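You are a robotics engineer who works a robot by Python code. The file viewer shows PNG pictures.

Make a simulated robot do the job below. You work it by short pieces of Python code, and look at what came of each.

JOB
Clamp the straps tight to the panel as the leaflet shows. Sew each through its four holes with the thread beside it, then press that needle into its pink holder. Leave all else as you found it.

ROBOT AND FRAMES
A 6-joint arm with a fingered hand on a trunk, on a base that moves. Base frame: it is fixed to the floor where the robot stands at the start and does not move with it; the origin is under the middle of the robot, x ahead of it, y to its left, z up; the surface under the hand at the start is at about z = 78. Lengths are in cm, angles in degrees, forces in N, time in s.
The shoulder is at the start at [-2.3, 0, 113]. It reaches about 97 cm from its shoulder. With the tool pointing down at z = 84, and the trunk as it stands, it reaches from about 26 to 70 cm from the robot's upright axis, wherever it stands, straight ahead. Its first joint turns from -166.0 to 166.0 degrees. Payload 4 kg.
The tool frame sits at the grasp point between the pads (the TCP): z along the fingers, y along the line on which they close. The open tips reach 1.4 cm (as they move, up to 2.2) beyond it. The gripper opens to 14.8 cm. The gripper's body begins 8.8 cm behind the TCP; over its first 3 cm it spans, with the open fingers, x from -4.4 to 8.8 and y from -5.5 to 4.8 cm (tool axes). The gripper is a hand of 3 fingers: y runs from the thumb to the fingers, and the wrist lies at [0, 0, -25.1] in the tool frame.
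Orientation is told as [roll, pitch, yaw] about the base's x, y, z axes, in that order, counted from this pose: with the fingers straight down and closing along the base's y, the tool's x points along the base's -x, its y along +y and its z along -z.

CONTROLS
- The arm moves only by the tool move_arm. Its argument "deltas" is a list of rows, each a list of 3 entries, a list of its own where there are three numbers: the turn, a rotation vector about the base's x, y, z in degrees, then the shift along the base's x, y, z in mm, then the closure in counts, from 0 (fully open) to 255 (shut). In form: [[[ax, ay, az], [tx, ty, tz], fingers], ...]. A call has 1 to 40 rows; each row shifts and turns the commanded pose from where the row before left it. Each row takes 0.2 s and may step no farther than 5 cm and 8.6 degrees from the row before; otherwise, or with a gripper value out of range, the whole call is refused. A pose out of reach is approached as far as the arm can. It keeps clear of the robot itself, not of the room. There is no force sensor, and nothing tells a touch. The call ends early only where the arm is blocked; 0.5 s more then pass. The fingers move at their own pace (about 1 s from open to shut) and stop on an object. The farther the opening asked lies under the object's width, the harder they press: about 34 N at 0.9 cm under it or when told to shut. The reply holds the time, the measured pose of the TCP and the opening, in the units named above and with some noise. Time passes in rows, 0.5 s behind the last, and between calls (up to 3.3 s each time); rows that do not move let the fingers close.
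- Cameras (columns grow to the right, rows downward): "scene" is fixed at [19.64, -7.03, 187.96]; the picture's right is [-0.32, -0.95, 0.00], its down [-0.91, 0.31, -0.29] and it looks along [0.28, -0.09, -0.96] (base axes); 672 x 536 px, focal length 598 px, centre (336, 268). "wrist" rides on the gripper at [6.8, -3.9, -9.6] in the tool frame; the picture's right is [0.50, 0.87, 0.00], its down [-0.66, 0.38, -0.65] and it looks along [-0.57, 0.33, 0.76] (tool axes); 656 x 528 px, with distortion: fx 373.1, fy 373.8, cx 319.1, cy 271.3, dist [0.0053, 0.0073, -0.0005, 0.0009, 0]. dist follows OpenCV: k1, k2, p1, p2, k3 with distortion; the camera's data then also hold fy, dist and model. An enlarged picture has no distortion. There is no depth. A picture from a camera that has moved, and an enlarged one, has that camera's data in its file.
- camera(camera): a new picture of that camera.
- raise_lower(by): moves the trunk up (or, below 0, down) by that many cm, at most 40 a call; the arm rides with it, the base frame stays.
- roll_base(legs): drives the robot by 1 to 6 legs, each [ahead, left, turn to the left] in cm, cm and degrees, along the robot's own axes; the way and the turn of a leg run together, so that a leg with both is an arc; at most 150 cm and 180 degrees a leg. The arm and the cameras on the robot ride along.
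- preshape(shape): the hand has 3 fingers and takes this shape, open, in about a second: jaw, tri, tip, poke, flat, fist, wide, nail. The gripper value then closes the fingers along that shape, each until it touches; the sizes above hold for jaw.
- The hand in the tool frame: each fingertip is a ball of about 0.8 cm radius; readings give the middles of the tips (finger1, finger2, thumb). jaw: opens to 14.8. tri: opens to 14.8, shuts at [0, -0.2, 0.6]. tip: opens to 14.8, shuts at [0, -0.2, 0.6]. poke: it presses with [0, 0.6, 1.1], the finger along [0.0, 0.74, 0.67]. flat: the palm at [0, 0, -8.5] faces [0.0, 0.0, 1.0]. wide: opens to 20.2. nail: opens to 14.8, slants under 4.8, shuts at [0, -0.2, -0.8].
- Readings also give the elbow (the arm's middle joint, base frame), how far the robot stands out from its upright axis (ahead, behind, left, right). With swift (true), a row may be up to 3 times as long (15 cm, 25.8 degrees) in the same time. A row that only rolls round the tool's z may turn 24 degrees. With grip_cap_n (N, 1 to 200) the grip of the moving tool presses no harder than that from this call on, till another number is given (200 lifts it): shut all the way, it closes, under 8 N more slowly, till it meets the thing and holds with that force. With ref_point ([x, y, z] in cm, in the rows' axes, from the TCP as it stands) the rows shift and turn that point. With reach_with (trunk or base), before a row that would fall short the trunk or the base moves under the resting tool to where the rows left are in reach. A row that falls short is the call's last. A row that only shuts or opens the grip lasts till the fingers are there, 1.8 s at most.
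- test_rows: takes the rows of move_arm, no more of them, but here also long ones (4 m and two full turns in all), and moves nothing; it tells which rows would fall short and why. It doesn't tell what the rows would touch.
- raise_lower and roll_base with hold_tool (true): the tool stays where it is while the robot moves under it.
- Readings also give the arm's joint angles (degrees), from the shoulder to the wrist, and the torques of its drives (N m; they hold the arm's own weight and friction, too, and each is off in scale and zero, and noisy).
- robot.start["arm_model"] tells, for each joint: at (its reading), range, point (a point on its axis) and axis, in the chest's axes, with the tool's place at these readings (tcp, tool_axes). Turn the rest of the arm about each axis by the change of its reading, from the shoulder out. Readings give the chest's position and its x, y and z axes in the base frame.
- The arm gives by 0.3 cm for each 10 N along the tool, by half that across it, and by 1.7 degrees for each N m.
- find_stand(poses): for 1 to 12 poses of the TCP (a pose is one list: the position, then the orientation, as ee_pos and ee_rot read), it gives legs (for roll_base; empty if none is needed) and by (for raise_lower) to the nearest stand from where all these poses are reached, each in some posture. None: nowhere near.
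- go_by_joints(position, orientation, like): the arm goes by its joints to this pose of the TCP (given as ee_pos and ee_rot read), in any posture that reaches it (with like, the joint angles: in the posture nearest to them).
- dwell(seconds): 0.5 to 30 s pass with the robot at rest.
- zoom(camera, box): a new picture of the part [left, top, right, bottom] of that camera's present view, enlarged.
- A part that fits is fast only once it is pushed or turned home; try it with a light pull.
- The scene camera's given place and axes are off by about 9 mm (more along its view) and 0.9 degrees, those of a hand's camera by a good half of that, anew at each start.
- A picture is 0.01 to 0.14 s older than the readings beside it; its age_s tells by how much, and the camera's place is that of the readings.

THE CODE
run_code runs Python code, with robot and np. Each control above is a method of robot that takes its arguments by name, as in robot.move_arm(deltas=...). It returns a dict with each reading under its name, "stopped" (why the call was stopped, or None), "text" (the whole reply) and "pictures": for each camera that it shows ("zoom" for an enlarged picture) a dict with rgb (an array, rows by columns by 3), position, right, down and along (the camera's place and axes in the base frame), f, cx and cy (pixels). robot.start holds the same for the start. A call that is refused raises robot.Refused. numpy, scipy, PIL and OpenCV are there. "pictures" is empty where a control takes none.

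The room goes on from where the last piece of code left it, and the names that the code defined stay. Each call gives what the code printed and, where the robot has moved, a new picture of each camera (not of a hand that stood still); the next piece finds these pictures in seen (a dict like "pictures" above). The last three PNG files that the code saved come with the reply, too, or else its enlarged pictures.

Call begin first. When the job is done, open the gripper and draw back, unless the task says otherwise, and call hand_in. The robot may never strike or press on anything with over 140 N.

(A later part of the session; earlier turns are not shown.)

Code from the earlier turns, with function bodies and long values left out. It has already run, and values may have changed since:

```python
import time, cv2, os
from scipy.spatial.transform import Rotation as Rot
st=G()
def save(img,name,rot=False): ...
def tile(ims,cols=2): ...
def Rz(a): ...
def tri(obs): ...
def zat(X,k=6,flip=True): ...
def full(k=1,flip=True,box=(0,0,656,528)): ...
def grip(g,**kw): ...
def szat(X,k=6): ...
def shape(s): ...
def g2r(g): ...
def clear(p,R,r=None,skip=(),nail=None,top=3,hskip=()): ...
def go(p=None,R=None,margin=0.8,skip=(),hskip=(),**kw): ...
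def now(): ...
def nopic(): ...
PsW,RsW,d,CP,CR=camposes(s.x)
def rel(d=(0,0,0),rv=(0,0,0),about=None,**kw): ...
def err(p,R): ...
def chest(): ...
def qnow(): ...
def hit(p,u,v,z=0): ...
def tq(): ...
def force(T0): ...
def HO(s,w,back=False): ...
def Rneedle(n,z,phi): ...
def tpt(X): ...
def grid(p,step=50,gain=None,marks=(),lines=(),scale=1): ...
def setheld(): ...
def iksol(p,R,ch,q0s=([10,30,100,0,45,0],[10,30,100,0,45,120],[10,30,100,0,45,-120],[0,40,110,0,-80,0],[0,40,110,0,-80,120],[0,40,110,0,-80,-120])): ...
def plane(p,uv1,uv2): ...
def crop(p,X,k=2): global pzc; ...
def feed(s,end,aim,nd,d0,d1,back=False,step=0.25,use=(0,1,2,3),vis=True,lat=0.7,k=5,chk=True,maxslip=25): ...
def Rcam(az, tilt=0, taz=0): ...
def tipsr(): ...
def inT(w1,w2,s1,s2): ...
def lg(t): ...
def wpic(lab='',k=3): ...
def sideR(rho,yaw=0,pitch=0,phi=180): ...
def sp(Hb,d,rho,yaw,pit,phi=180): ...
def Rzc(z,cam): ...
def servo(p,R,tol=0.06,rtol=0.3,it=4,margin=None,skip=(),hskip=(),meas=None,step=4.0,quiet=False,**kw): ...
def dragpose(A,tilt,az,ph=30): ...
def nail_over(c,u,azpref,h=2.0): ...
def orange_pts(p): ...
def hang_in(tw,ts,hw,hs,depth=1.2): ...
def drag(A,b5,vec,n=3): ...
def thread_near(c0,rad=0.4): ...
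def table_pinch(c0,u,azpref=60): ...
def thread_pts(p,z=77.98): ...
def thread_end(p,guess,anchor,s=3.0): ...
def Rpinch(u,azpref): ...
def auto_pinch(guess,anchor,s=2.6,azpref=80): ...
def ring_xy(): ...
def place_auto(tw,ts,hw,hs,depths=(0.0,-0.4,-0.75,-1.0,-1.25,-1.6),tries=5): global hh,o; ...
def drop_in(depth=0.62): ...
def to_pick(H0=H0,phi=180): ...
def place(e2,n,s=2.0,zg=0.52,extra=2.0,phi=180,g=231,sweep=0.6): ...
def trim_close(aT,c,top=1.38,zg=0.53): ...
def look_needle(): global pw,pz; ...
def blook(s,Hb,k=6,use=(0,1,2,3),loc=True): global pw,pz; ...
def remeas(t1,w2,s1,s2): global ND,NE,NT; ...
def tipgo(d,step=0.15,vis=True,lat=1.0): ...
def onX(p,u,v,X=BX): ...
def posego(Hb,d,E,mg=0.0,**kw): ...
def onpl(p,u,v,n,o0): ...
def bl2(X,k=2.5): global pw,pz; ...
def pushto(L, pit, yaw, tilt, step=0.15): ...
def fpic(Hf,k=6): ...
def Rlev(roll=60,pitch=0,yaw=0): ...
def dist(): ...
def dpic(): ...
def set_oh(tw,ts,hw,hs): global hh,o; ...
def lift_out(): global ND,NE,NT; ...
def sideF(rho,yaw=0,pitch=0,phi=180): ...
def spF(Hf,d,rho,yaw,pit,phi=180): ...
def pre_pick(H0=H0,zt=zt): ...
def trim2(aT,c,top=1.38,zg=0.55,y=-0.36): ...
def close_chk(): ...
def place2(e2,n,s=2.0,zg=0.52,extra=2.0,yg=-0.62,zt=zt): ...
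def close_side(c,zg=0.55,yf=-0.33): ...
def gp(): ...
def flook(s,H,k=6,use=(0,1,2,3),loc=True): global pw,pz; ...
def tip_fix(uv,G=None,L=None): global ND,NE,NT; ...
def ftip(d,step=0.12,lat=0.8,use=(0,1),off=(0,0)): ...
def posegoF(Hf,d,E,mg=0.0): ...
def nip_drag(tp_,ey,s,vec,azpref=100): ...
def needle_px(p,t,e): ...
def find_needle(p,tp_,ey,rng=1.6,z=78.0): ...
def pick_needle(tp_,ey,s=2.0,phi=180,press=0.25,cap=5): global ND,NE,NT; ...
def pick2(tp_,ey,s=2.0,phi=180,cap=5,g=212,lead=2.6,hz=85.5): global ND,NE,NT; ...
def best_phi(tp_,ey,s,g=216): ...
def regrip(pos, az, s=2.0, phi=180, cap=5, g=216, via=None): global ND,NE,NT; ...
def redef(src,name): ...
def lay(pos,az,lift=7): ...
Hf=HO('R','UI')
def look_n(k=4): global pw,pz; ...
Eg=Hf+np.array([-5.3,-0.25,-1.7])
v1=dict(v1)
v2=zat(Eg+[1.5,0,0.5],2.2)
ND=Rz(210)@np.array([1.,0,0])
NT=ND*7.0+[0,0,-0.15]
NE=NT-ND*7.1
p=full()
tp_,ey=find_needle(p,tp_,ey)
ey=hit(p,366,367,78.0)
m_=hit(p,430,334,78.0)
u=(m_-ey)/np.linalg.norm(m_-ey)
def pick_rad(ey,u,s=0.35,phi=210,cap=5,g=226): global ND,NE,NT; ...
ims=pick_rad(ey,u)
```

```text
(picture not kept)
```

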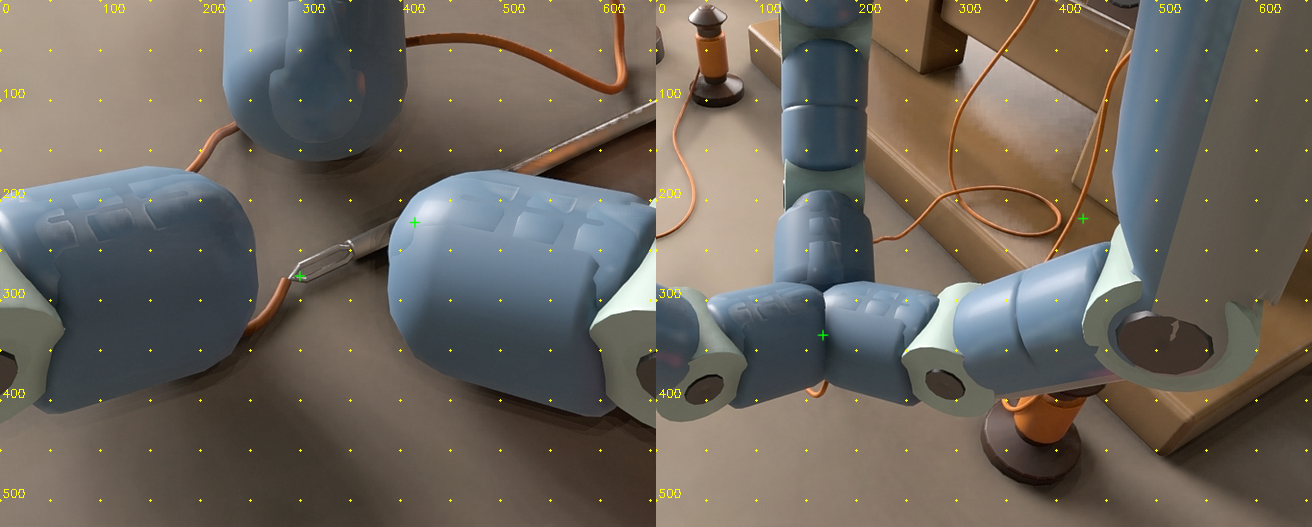

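```python
st.held=None; rel([-1.5,-1,8],step=1.0); now(); a0=grid(full(),gain=1.3); rel([0,0,0],[30,0,0],astep=4); now(); print(tipsr(),qnow().round(0)); X=st.tp+[1,0,-2]; pz=crop(szat(X,6),X,1); pw=full(); nopic(); save(tile([a0,grid(pw,gain=1.3),grid(pz,gain=1.3,marks=[st.tp])],2),'a.png')
```

```text
([0.54, 0.96, 0.61], [-0.78, -0.8, -0.74]) [  19.   37.  109.   43.   47. -173.]
at 7800 s; pictures: scene, wrist, z.png, a.png
```

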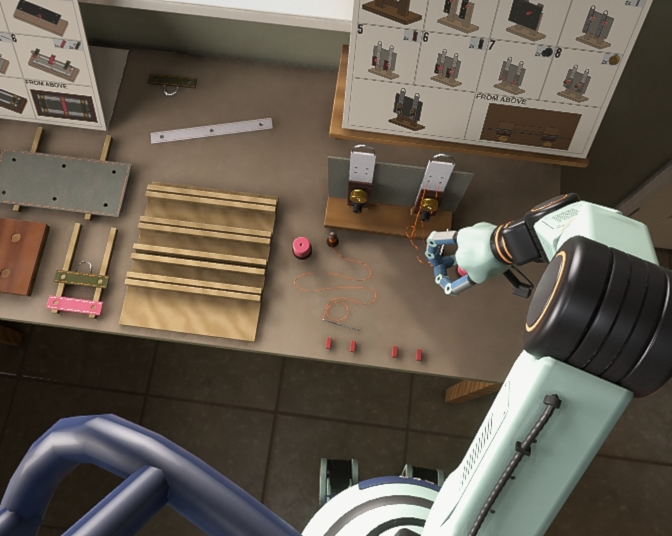

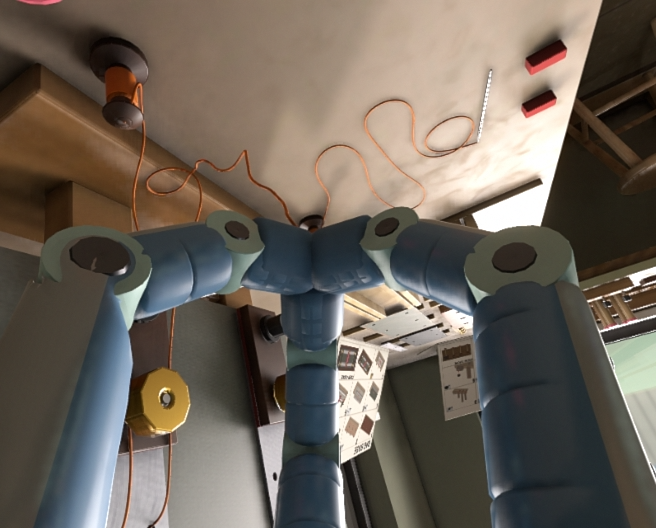

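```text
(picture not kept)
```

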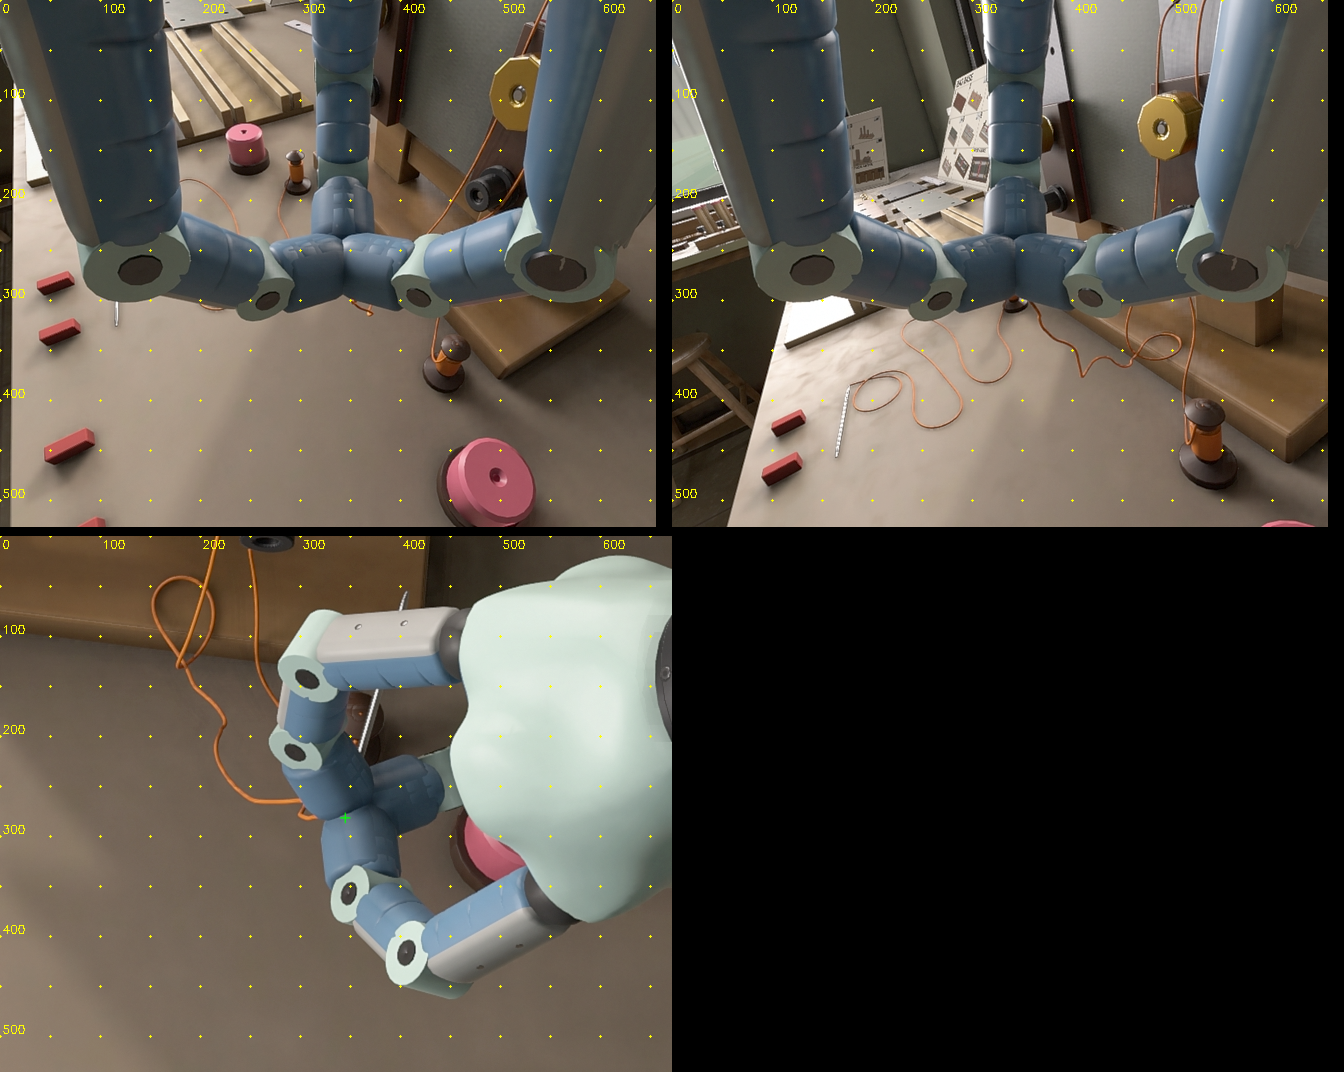

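```python
def toolpic(p):
    q=dict(p); Rt=st.tR.T
    for k in ('right','down','along'): q[k]=Rt@np.array(p[k])
    q['position']=Rt@(np.array(p['position'])-st.tp); return q
sA=toolpic(pz); tA,mA=(405,57),(362,210)
go([51,-12,98],Rot.from_rotvec([-65,0,0],degrees=True).as_matrix()@Rneedle([1,0,0],[0,0,-1],210),quiet=True,step=1.5,astep=6); now(); print(tipsr(),qnow().round(0)); X=st.tp+[3.5,0,0]; pz=crop(szat(X,6),X,2); sB=toolpic(pz); nopic(); save(tile([grid(zat(X,1.5),gain=1.3),grid(pz,gain=1.3,marks=[st.tp,tpt(NT)])],2),'a.png')
```

```text
([0.54, 0.85, 0.61], [-0.78, -0.81, -0.74]) [-23.  44. 104. -58.  80. -54.]
at 7808 s; pictures: scene, wrist, z.png, a.png
```

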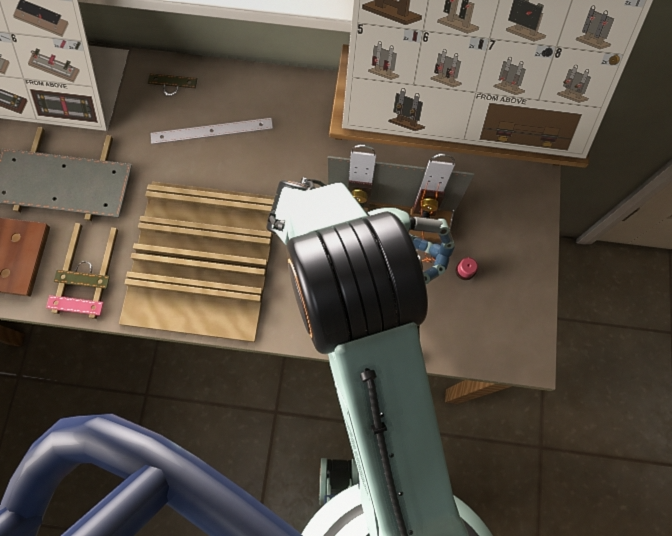

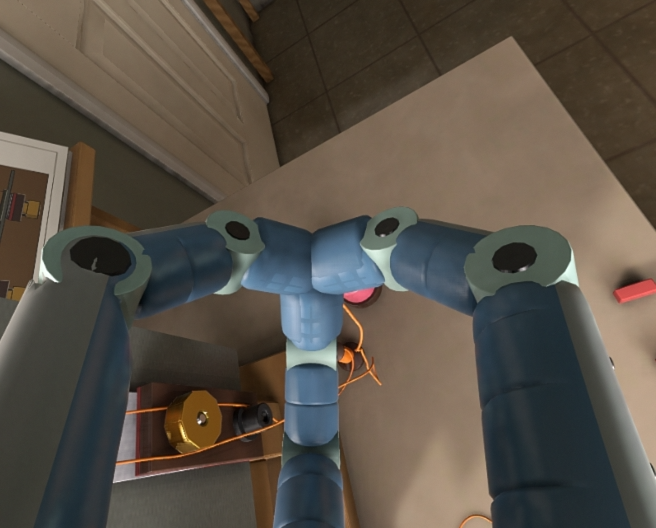

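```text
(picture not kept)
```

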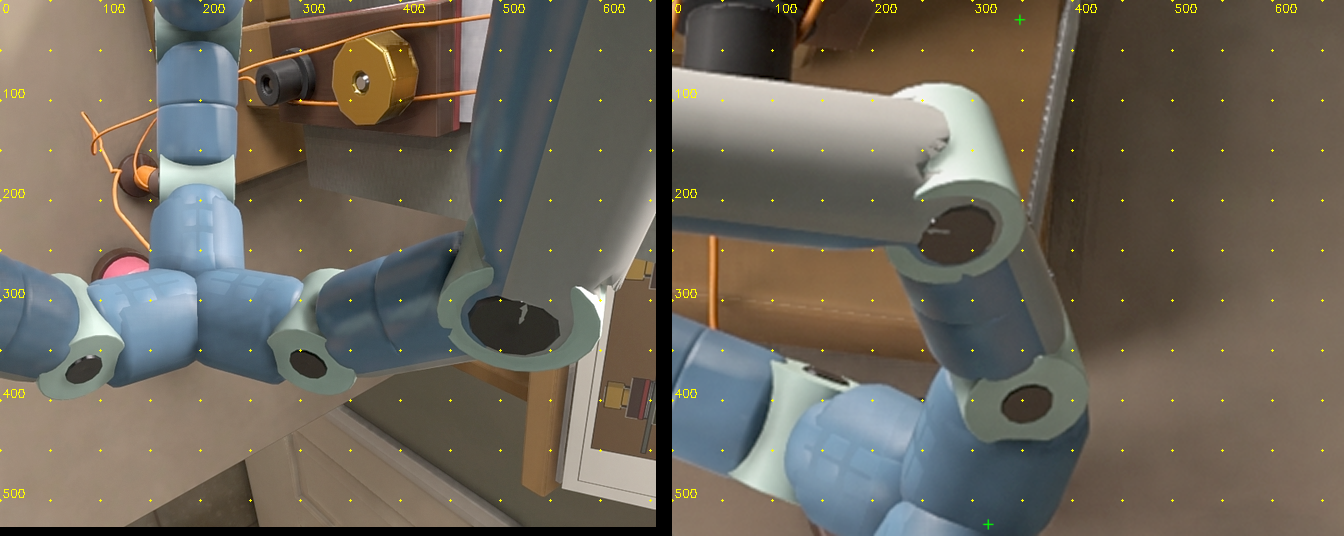

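```python
now(); X=st.tp+[5.5,0,0]; pz=crop(szat(X,6),X,2); sB=toolpic(pz); print(tipsr()); nopic(); save(grid(pz,gain=1.4,marks=[st.tp,tpt(NT)]),'a.png')
```

```text
([0.54, 0.85, 0.61], [-0.78, -0.81, -0.74])
at 7812 s; pictures: scene, wrist, z.png, a.png
```

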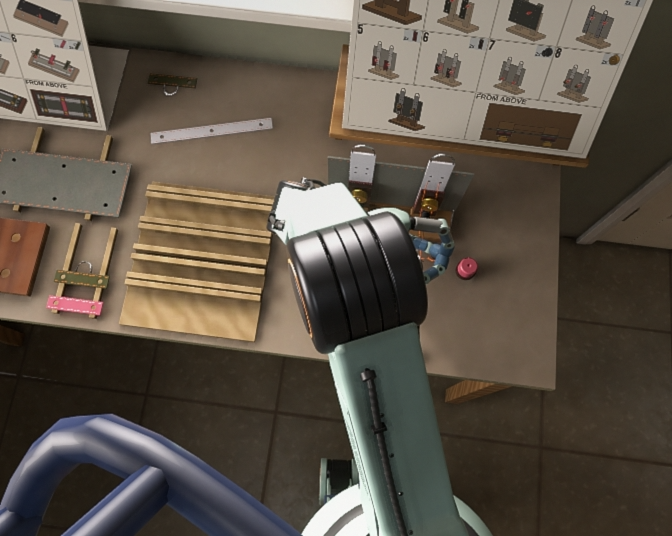

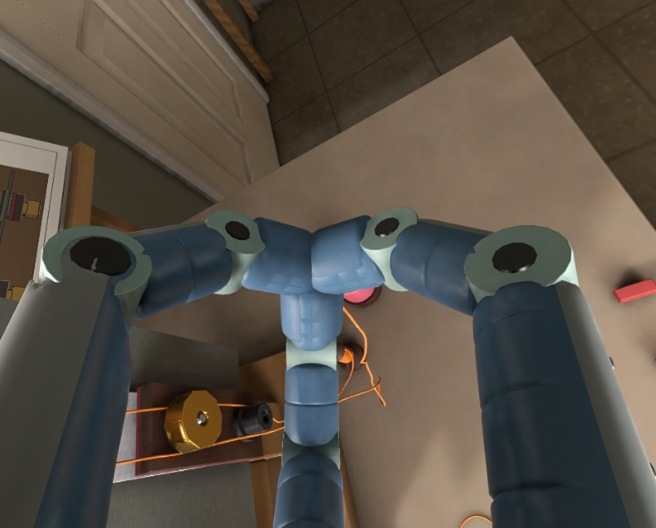

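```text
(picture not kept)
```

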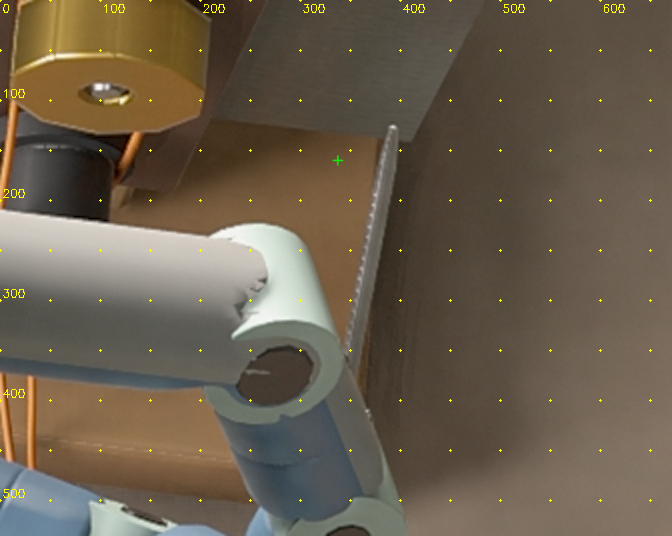

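```python
t,e=tri([(sA,*tA),(sB,393,126)]); n=np.cross(plane(sA,tA,mA),plane(sB,(393,126),(351,350))); n/=np.linalg.norm(n); n*=np.sign(n@t); print(t.round(2),e,n.round(3),'end',(t-n*7.1).round(2))
NT=t; ND=n; NE=NT-ND*7.1; setheld(); c_=CR.T@(NT-CP); print('raw px',c_[:2]/c_[2]*373.4+[319,271])
for rho in (-10,0,12,22):
    print(rho,[max((clear(*spF(Hf,d,rho,yw,pit,210),r=0.75,top=1,hskip=('held',))[0]+(yw,) for yw in (-7,0,7))) for d,pit in ((4.8,6),(5.2,6),(5.2,12))],[np.round(s[0]) for s in iksol(*spF(Hf,3,rho,0,8,210),chest()) if abs(s[0][3])<90])
```

```text
[-5.37 -4.72 -0.28] [0.002, 0.002] [-0.736 -0.677 -0.025] end [-0.15  0.08 -0.1 ]
raw px [118.512 313.796]
-10 [(-0.94, 'SR', 'th0', -7), (-0.88, 'SR', 'th2', 7), (-0.86, 'SR', 'th1', -7)] [array([  -6.,   28.,  102.,  -18.,   41., -111.])]
0 [(-0.51, 'SR', 'th1', -7), (-0.88, 'SR', 'th1', -7), (-0.63, 'SR', 'th1', -7)] [array([  -0.,   27.,  103.,   -1.,   38., -130.])]
12 [(-0.33, 'SR', 'th1', -7), (-0.67, 'SR', 'th1', -7), (-0.53, 'SR', 'th1', -7)] [array([   6.,   27.,  103.,   20.,   40., -152.])]
22 [(-0.58, 'PJ', 'th1', -7), (-0.85, 'PJ', 'th1', -7), (-0.68, 'PJ', 'th1', -7)] [array([  10.,   29.,  102.,   34.,   46., -167.])]
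at 7812 s; pictures: none, as the robot has not moved
```

```python
p_,R_=spF(Hf,-3,24,-4,2,210); go(p_,R_,quiet=True,step=1.5,astep=6); p_,R_=spF(Hf,-0.5,24,-4,2,210); servo(p_-[0.05,-0.04,0.08],R_,step=0.5,it=2,margin=0.2); print(tipsr(),qnow().round(0)); flook('R',Hf,k=3,loc=False)
```

```text
servo 2 at [56.02 -7.86 98.86] err [-0.08 -0.03 -0.05] [-0.02 -0.17  0.02] w 0.0
([0.54, 0.85, 0.43], [-0.78, -0.81, -0.85]) [  11.   28.  105.   34.   49. -162.]
tip-hole [-0.47  0.12 -0.08]
at 7824 s; pictures: scene, wrist, z.png, a.png
```

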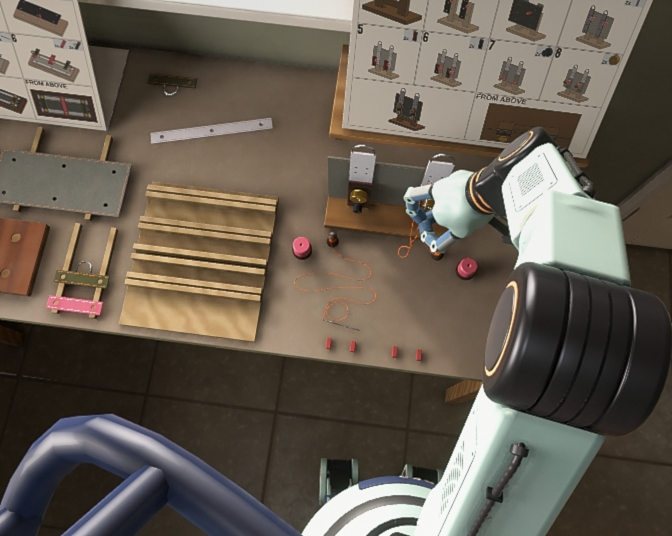

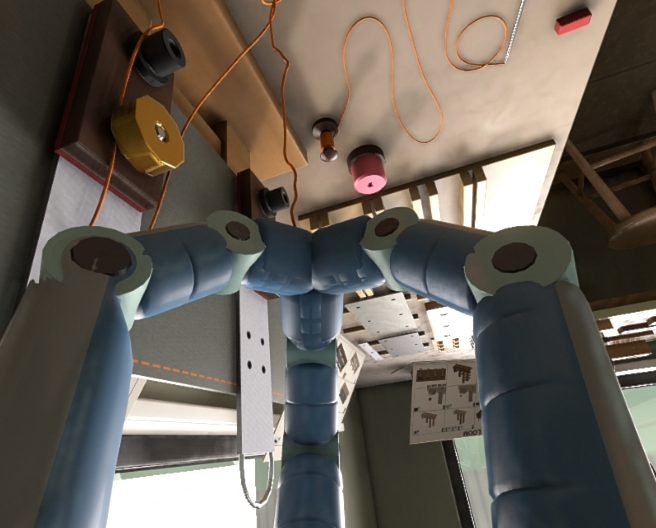

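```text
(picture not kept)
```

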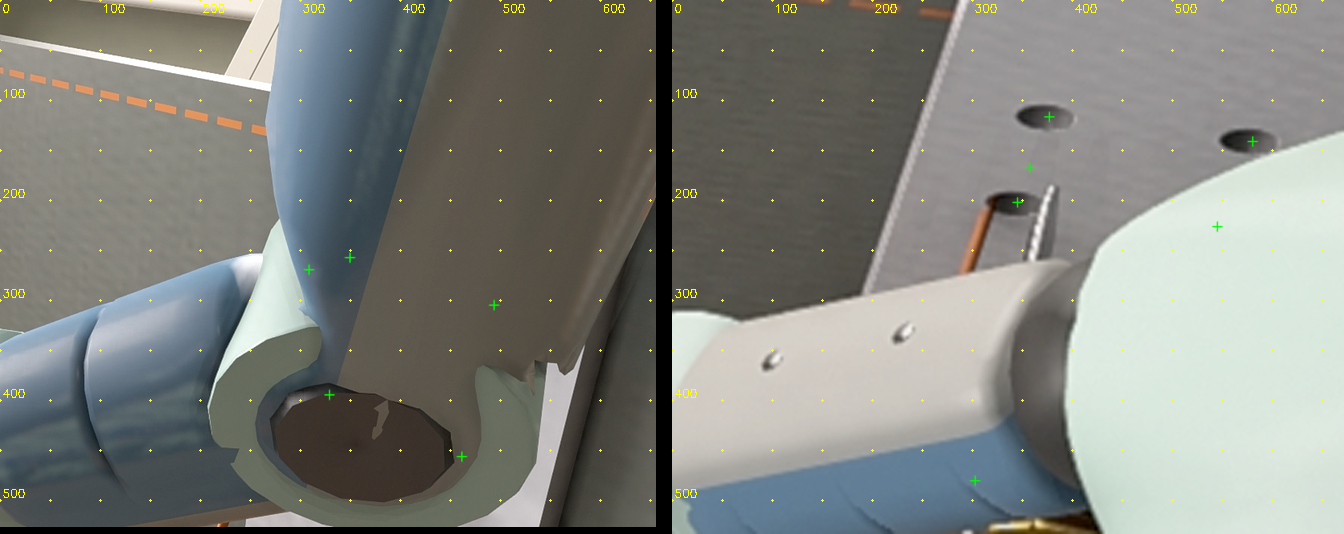

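```python
OFF=np.array([0.05,-0.05,0.085])
def toolpic(p):
    q=dict(p); Rt=st.tR.T
    for k in ('right','down','along'): q[k]=Rt@np.array(p[k])
    q['position']=Rt@(np.array(p['position'])-st.tp-OFF); return q
sA=toolpic(pz); tA,mA=(381,186),(367,258)
p_,R_=spF(Hf,-2.0,24,-4,2,210); go(p_,R_,quiet=True,step=1); p_,R_=spF(Hf,-2.0,-62,0,2,210); go(p_,R_,quiet=True,step=1.5,astep=6,margin=0.3); p_,R_=spF(Hf,-0.7,-62,0,2,210); go(p_,R_,quiet=True,step=0.7,margin=0.2); now(); print(tipsr(),qnow().round(0)); flook('R',Hf,k=2,loc=False); sB=toolpic(pz)
```

```text
([0.54, 0.85, 0.43], [-0.78, -0.81, -0.85]) [-24.  46.  92. -55.  84. -73.]
tip-hole [-0.47 -0.04 -0.12]
at 7833 s; pictures: scene, wrist, z.png, a.png
```

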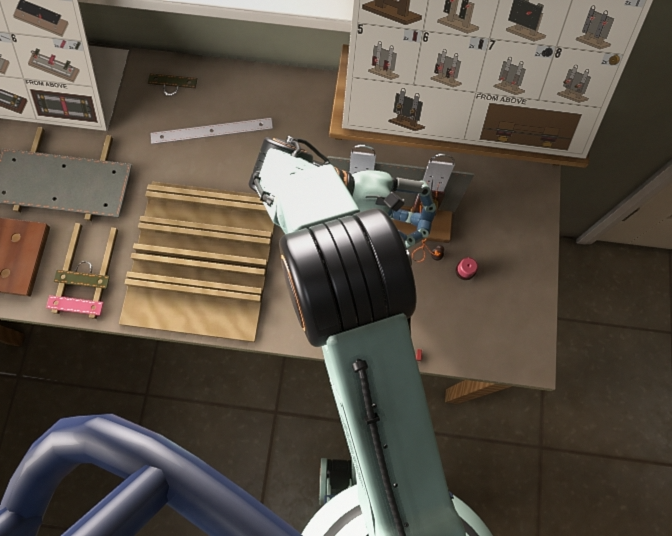

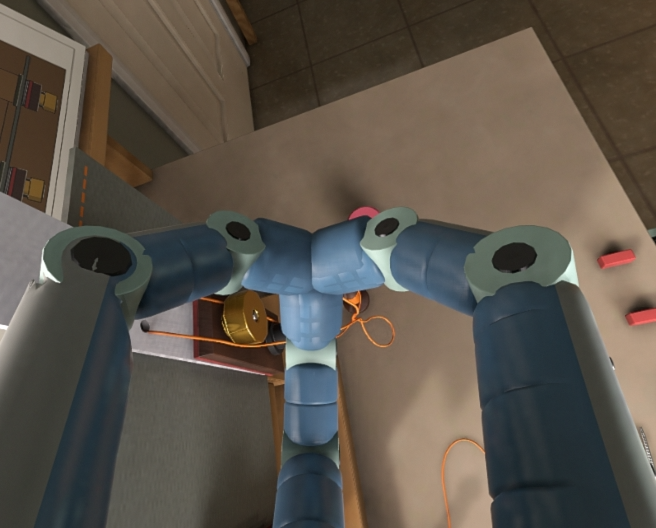

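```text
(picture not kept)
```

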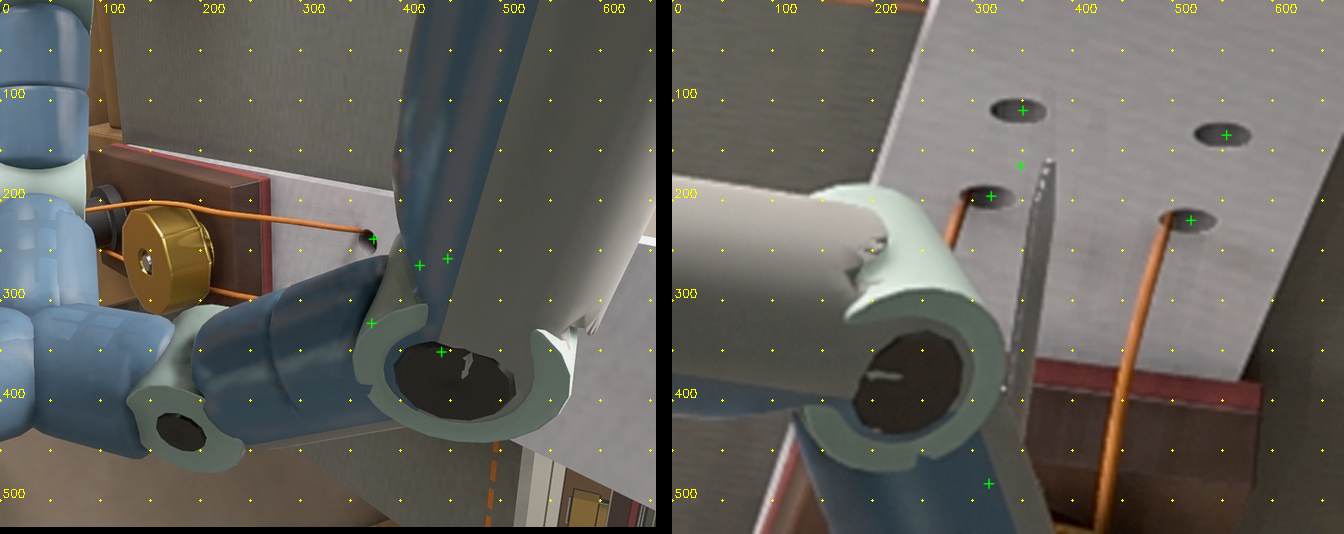

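```python
tB,mB=(378+4,160),(347+4,385); tA=(381+4,186); mA=(367+4,258)
t,e=tri([(sA,*tA),(sB,*tB)]); n=(t-np.array([-0.15,0.08,-0.1])); n/=np.linalg.norm(n); print(t.round(2),e,n.round(3)); NT=t; ND=n; NE=NT-ND*7.1; setheld()
for rho in (-90,-80,-70,-60,-45):
    print(rho,[max((clear(*spF(Hf,d,rho,yw,pit,210),r=0.75,top=1,hskip=('held',))[0]+(yw,) for yw in (-6,0,6))) for d,pit in ((4.0,2),(4.5,2),(5.0,2))])
feed.off=OFF.copy(); p_,R_=spF(Hf,-0.3,-62,3,2,210); servo(p_-OFF,R_,step=0.2,it=3,tol=0.05)
def spic(H,k=4):
    global pz
    now(); pz=crop(szat(H+[-0.4,0,0],6),H+[-0.4,0,0],k); T=st.tp+feed.off+st.tR@NT; print((T-H).round(2),tipsr()); return grid(pz,gain=1.3,marks=[T,H])
nopic(); save(spic(Hf),'a.png')
```

```text
[-5.09 -4.86 -0.19] [0.018, 0.018] [-0.707 -0.707 -0.013]
-90 [(-0.9, 'SL', 'palm', 6), (-1.11, 'SL', 'palm', 6), (-1.15, 'GL', 'palm', 6)]
-80 [(-0.85, 'SL', 'palm', 6), (-1.09, 'SL', 'palm', 6), (-1.08, 'PJ', 'palm', 6)]
-70 [(-0.69, 'SL', 'palm', 6), (-1.11, 'SL', 'palm', 6), (-1.11, 'SL', 'palm', 6)]
-60 [(-0.71, 'SL', 'palm', 6), (-1.09, 'SL', 'palm', 6), (-1.11, 'SL', 'palm', 6)]
-45 [(-0.98, 'SR', 'th1', 6), (-0.88, 'SR', 'th1', 6), (-0.98, 'SR', 'th1', 6)]
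servo 3 at [56.31 -9.06 99.06] err [-0.05  0.17  0.02] [ 0.02 -0.06  0.03] w 0.0
[-0.25 -0.2  -0.04] ([0.54, 0.85, 0.43], [-0.78, -0.81, -0.85])
at 7843 s; pictures: scene, wrist, z.png, a.png
```

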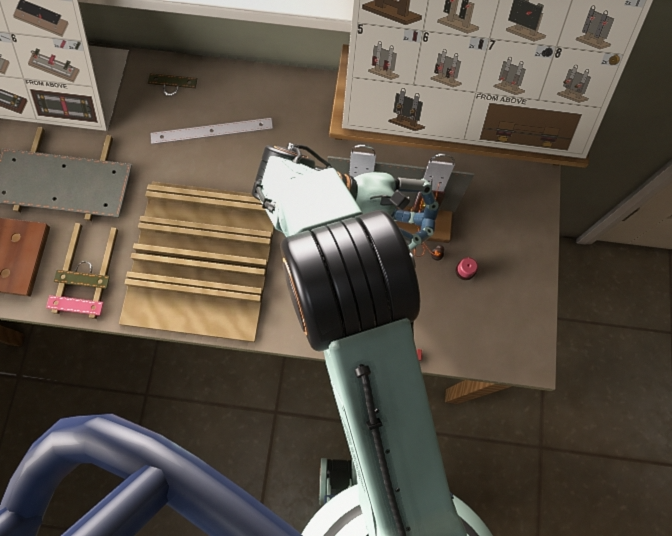

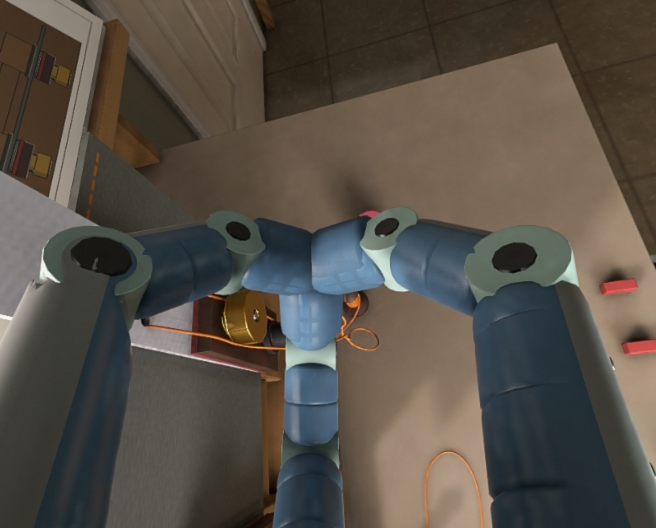

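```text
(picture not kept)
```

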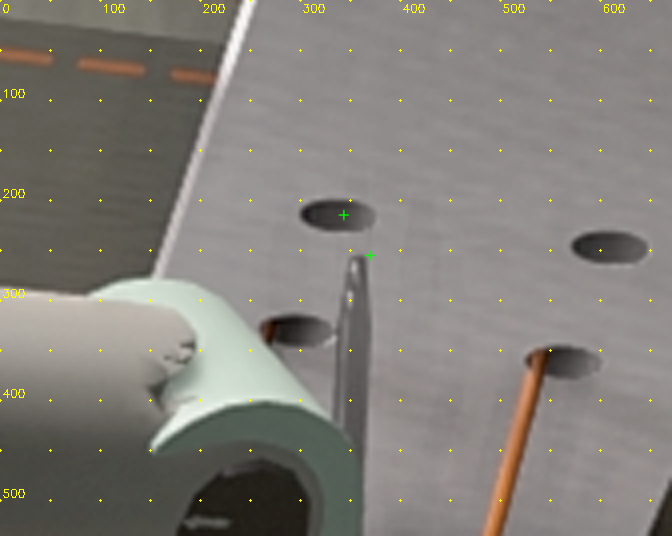

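```python
feed.off=OFF+[0,0.04,0]
def sft(d,lat=0.8,step=0.1,H=None):
    H=Hf if H is None else H; nd=st.tR@ND; aim=H+np.array([0.3*np.sign(nd[0]),0,0])+nd*(d-0.3); e=aim-(st.tp+feed.off+st.tR@NT); ax=nd*(e@nd); rel(ax+(e-ax)*lat,step=step); return spic(H)[110:440,170:500]
ims=[sft(d) for d in (-0.15,0.05,0.3,0.55)]; nopic(); save(tile(ims,4),'a.png')
```

```text
[-0.26  0.05 -0.09] ([0.54, 0.85, 0.43], [-0.78, -0.81, -0.85])
[0.11 0.03 0.05] ([0.54, 0.85, 0.43], [-0.78, -0.81, -0.85])
[ 0.33 -0.04  0.07] ([0.54, 0.85, 0.43], [-0.78, -0.81, -0.85])
[ 0.42 -0.18 -0.07] ([0.54, 0.85, 0.43], [-0.78, -0.81, -0.85])
at 7853 s; pictures: scene, wrist, z.png, a.png
```

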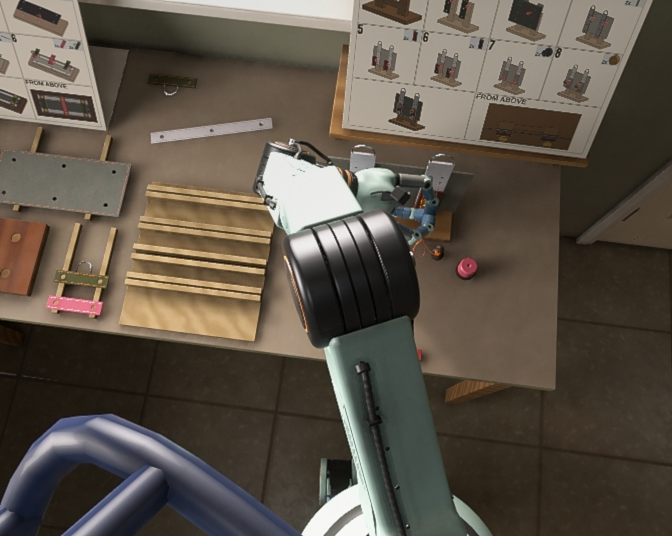

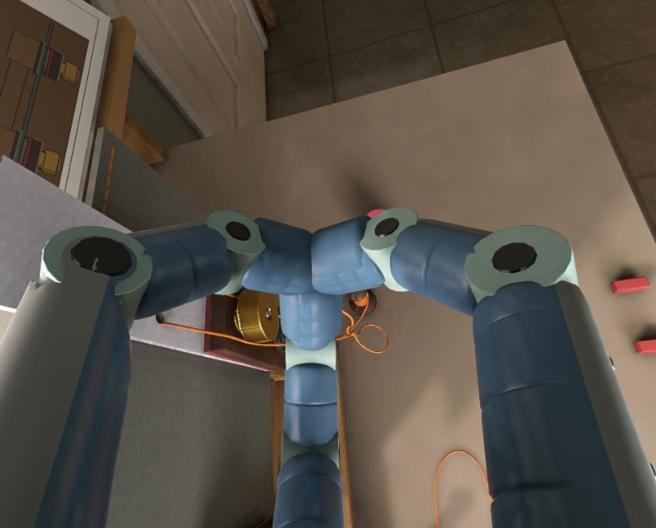

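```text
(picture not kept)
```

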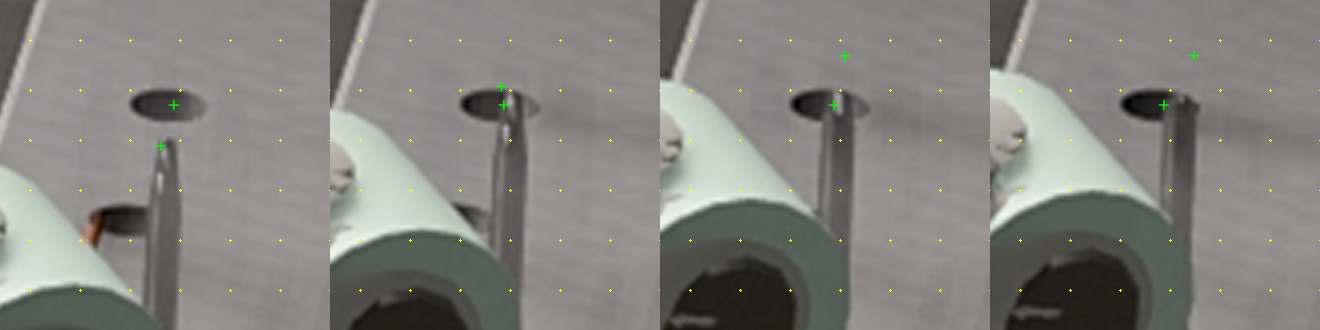

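```python
feed.off=OFF+[0,-0.04,0]
ims=[sft(d) for d in (0.8,1.2,1.6)]
best=max((clear(*spF(Hf,4.3,rho,yw,pit,210),r=0.75,top=1,hskip=('held',))[0]+(rho,yw,pit) for rho in (0,6,12,18,24) for yw in (-7,-3) for pit in (4,))); print(best)
for rho in (-40,-15,best[3]): posegoF(Hf,1.7,(rho,-3 if rho<0 else best[4],3,210))
ims.append(cv2.resize(grid(full(),gain=1.2),(410,330))[:,40:370]); nopic(); save(tile(ims,4),'a.png'); print(qnow().round(0))
```

```text
[ 0.89  0.07 -0.01] ([0.54, 0.85, 0.43], [-0.78, -0.81, -0.85])
[ 1.17  0.18 -0.1 ] ([0.54, 0.85, 0.43], [-0.78, -0.81, -0.85])
[ 1.59 -0.01  0.1 ] ([0.54, 0.85, 0.43], [-0.78, -0.81, -0.85])
(-0.2, 'PJ', 'th1', 18, -7, 4)
(0.94, 'SL', 'palm') [ 1.74 -0.09  0.05] ([0.54, 0.85, 0.43], [-0.78, -0.81, -0.85])
(1.19, 'SR', 'th1') [ 1.67 -0.15  0.18] ([0.54, 0.85, 0.43], [-0.78, -0.81, -0.85])
(1.65, 'SR', 'palm') [ 1.79 -0.05  0.  ] ([0.54, 0.85, 0.43], [-0.78, -0.81, -0.85])
[   7.   28.  103.   27.   44. -154.]
at 7878 s; pictures: scene, wrist, z.png, a.png
```

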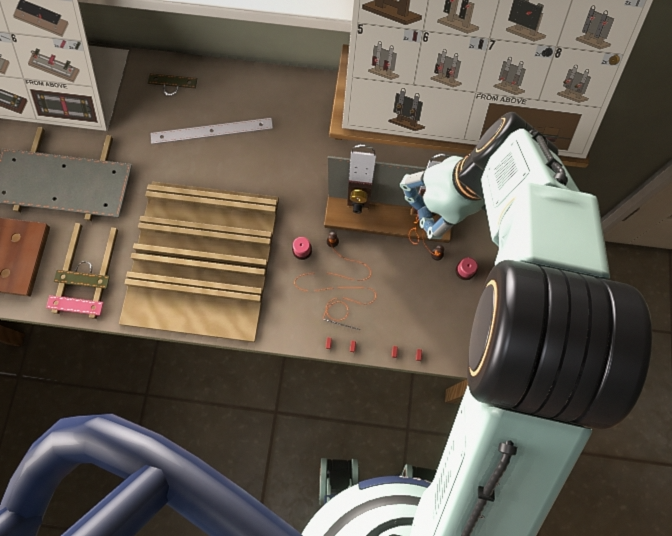

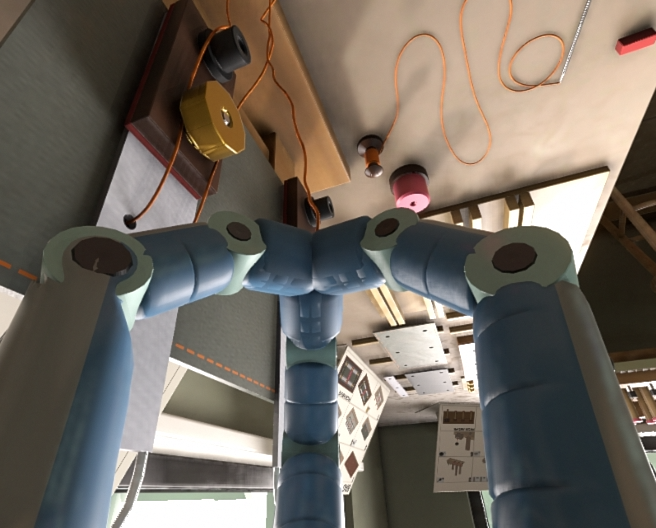

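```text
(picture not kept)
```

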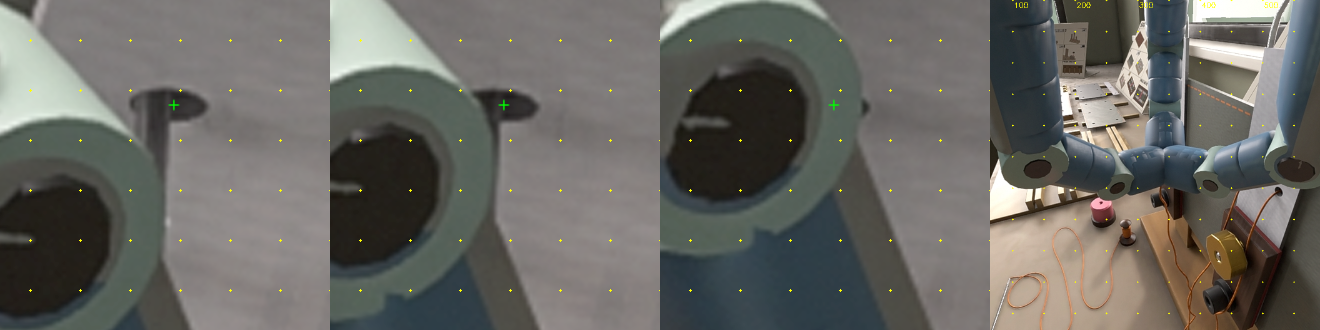

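```python
def bestpose(H,d,phi,rhos,fn,lim=13.5):
    return max((clear(*fn(H,d,rho,yw,pit,phi),r=0.75,top=1,hskip=('held',))[0]+(rho,yw,pit) for rho in rhos for yw in (-13,-10,-6,0,6,10,13) for pit in (0,4,8,12) if np.hypot(yw,pit)<=lim))
for d in (4.3,4.6,4.9): print(d,bestpose(Hf,d,210,(0,8,16,24),spF))
print(clear(*spF(Hf,4.5,16,-10,8,210),r=0.75,top=4,hskip=('held',)))
```

```text
4.3 (0.06, 'SR', 'th1', 16, -10, 8)
4.6 (-0.18, 'SR', 'th1', 16, -10, 8)
4.9 (-0.39, 'SR', 'th1', 16, -10, 8)
[(-0.1, 'SR', 'th1'), (-0.03, 'PJ', 'th1'), (0.42, 'GR', 'th1'), (4.04, 'BR', 'thtip')]
at 7878 s; pictures: none, as the robot has not moved
```

```python
def endpose(H,d,rho,yH,pH,yN,pN,phi=210,back=False):
    sg=-1 if back else 1; f=sideR if back else sideF
    n=f(0,yN,pN,phi)[1]; R_=f(rho,yH,pH,phi)[0]; E=H+np.array([0.45*sg,0,0])-n*(7.1-(d-0.45)); return E-R_@NE,R_
def goend(p_,R_,step=0.15,astep=1.5):
    d=p_-(st.tp+feed.off); rv_=Rot.from_matrix(R_@st.tR.T).as_rotvec(degrees=True); rel(d,rv_,step=step,astep=astep); now(); print((st.tp+feed.off-p_).round(2),clear(st.tp+feed.off,st.tR,r=0.75,top=1,hskip=('held',))[0],tipsr())
b=max((clear(*endpose(Hf,5.2,rho,yH,pH,-10,8),r=0.75,top=1,hskip=('held',))[0]+(rho,yH,pH) for rho in (0,8,16) for yH in (-18,-22,-26) for pH in (8,12,16))); print(b)
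T0=tq()
goend(*endpose(Hf,2.6,16,-8,5,-8,5)); goend(*endpose(Hf,3.4,16,-10,7,-10,7)); goend(*endpose(Hf,4.15,16,-10,8,-10,8)); print(force(T0).round(1)); a0=grid(full(),gain=1.2)
rho,yH,pH=b[3:]; goend(*endpose(Hf,4.5,(16+rho)/2,(yH-10)/2,(pH+8)/2,-10,8)); goend(*endpose(Hf,4.8,rho,yH,pH,-10,8)); print(force(T0).round(1)); a1=grid(full(),gain=1.2)
nopic(); save(tile([a0,a1]),'a.png')
```

```text
(0.23, 'SR', 'th1', 16, -22, 16)
[-0.14 -0.13  0.19] (1.43, 'SR', 'palm') ([0.61, 0.85, 0.43], [-0.81, -0.81, -0.85])
[-0.02 -0.06 -0.15] (0.85, 'PJ', 'th1') ([0.61, 0.85, 0.43], [-0.81, -0.81, -0.85])
[-0.06  0.03  0.07] (0.22, 'SR', 'th1') ([0.61, 0.85, 0.43], [-0.81, -0.81, -0.85])
[-1.2 -0.2  0.4]
[0.08 0.04 0.01] (0.35, 'SR', 'th1') ([0.61, 0.79, 0.43], [-0.81, -0.74, -0.85])
[-0.05  0.1   0.08] (0.67, 'SR', 'th1') ([0.61, 0.79, 0.43], [-0.81, -0.74, -0.85])
[-2.4  0.6  1.2]
at 7893 s; pictures: scene, wrist, z.png, a.png
```

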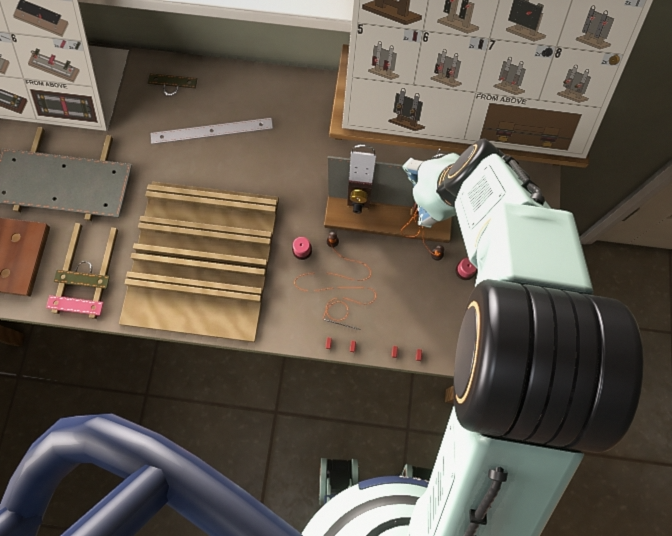

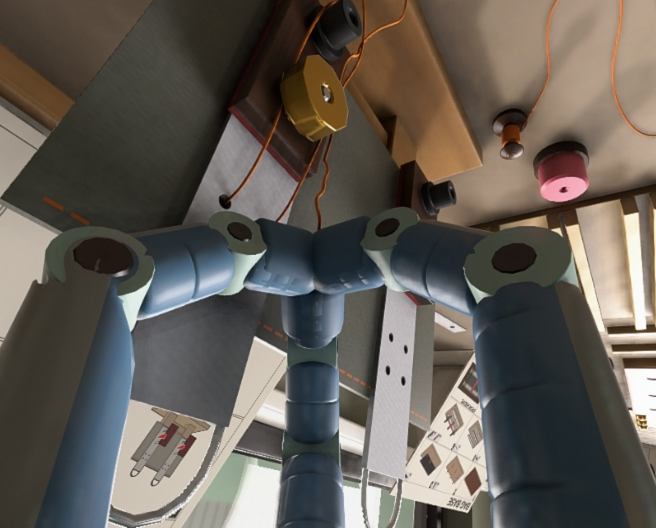

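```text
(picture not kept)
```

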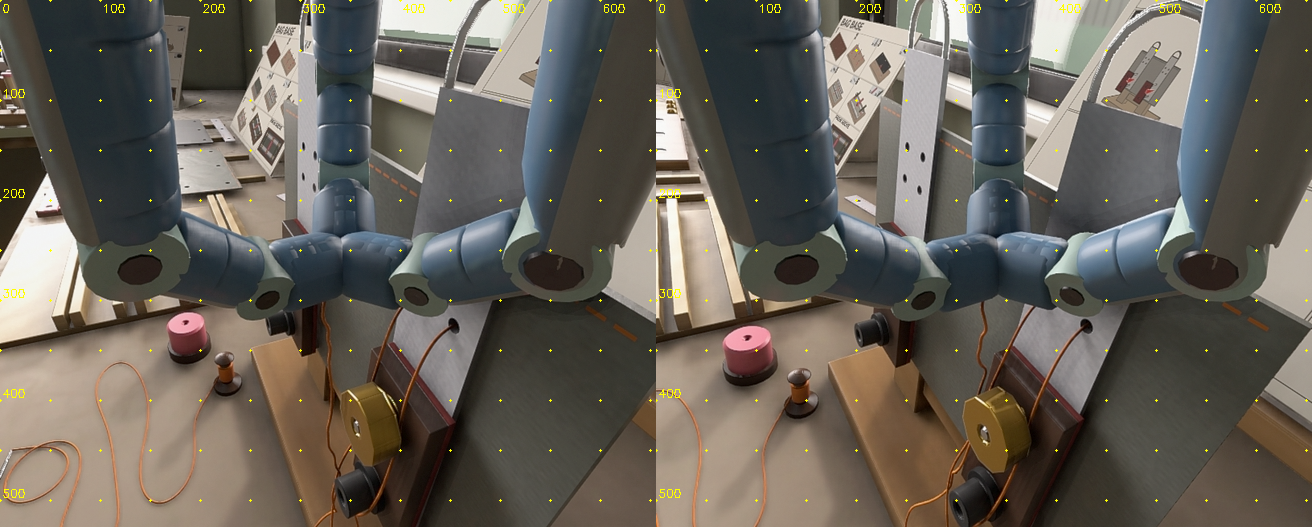

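```python
goend(*endpose(Hf,5.2,rho,yH,pH,-10,6)); print(force(T0).round(1)); grip(240,grip_cap_n=3); robot.dwell(seconds=0.7); now(); a0=grid(zat(st.tp+[1,0,0],2),gain=1.3); st.held=None
rel([-0.5,0,0],step=0.25); grip(226); rel(-st.tR[:,2]*2.2+[-0.6,0,0],step=0.5); now(); a1=grid(zat(Hf,2),gain=1.3)
go([56,-16,106],Rcam(170,10,180),quiet=True,margin=0.2,astep=7); go([54,-22,106],Rcam(100,0,180),quiet=True,astep=7); now(); nopic(); save(tile([a0,a1,grid(szat(Hf+[1,0,-2],5),gain=1.3)],2),'a.png')
```

```text
[-0.02 -0.19 -0.08] (0.25, 'SR', 'f2tip') ([0.61, 0.79, 0.43], [-0.81, -0.74, -0.85])
[-0.5  1.6  0. ]
at 7911 s; pictures: scene, wrist, z.png, a.png
```

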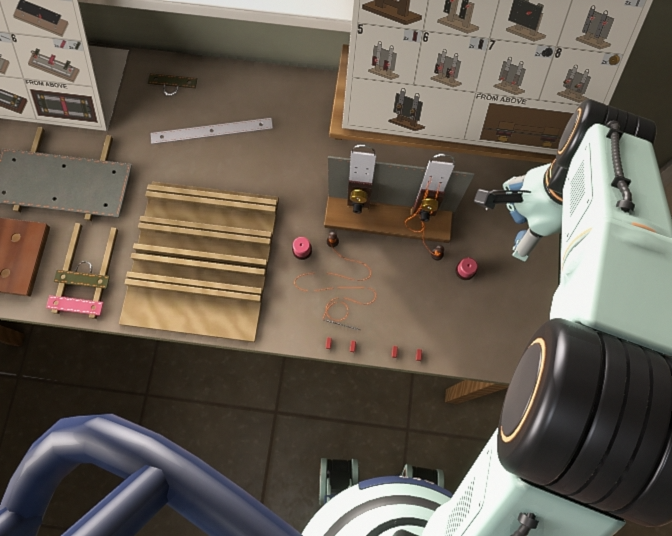

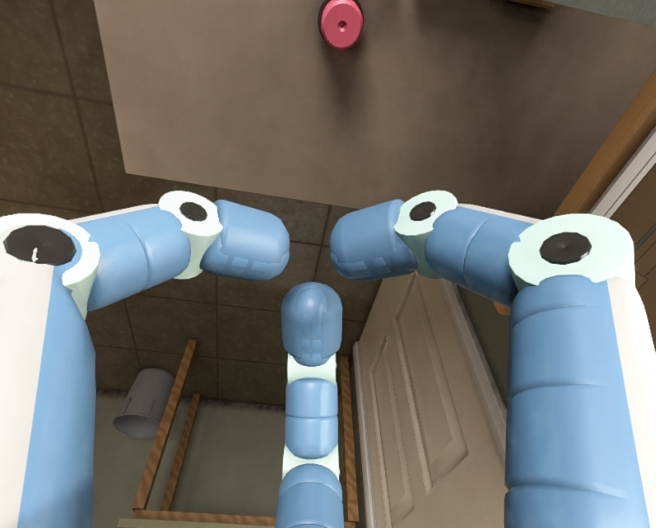

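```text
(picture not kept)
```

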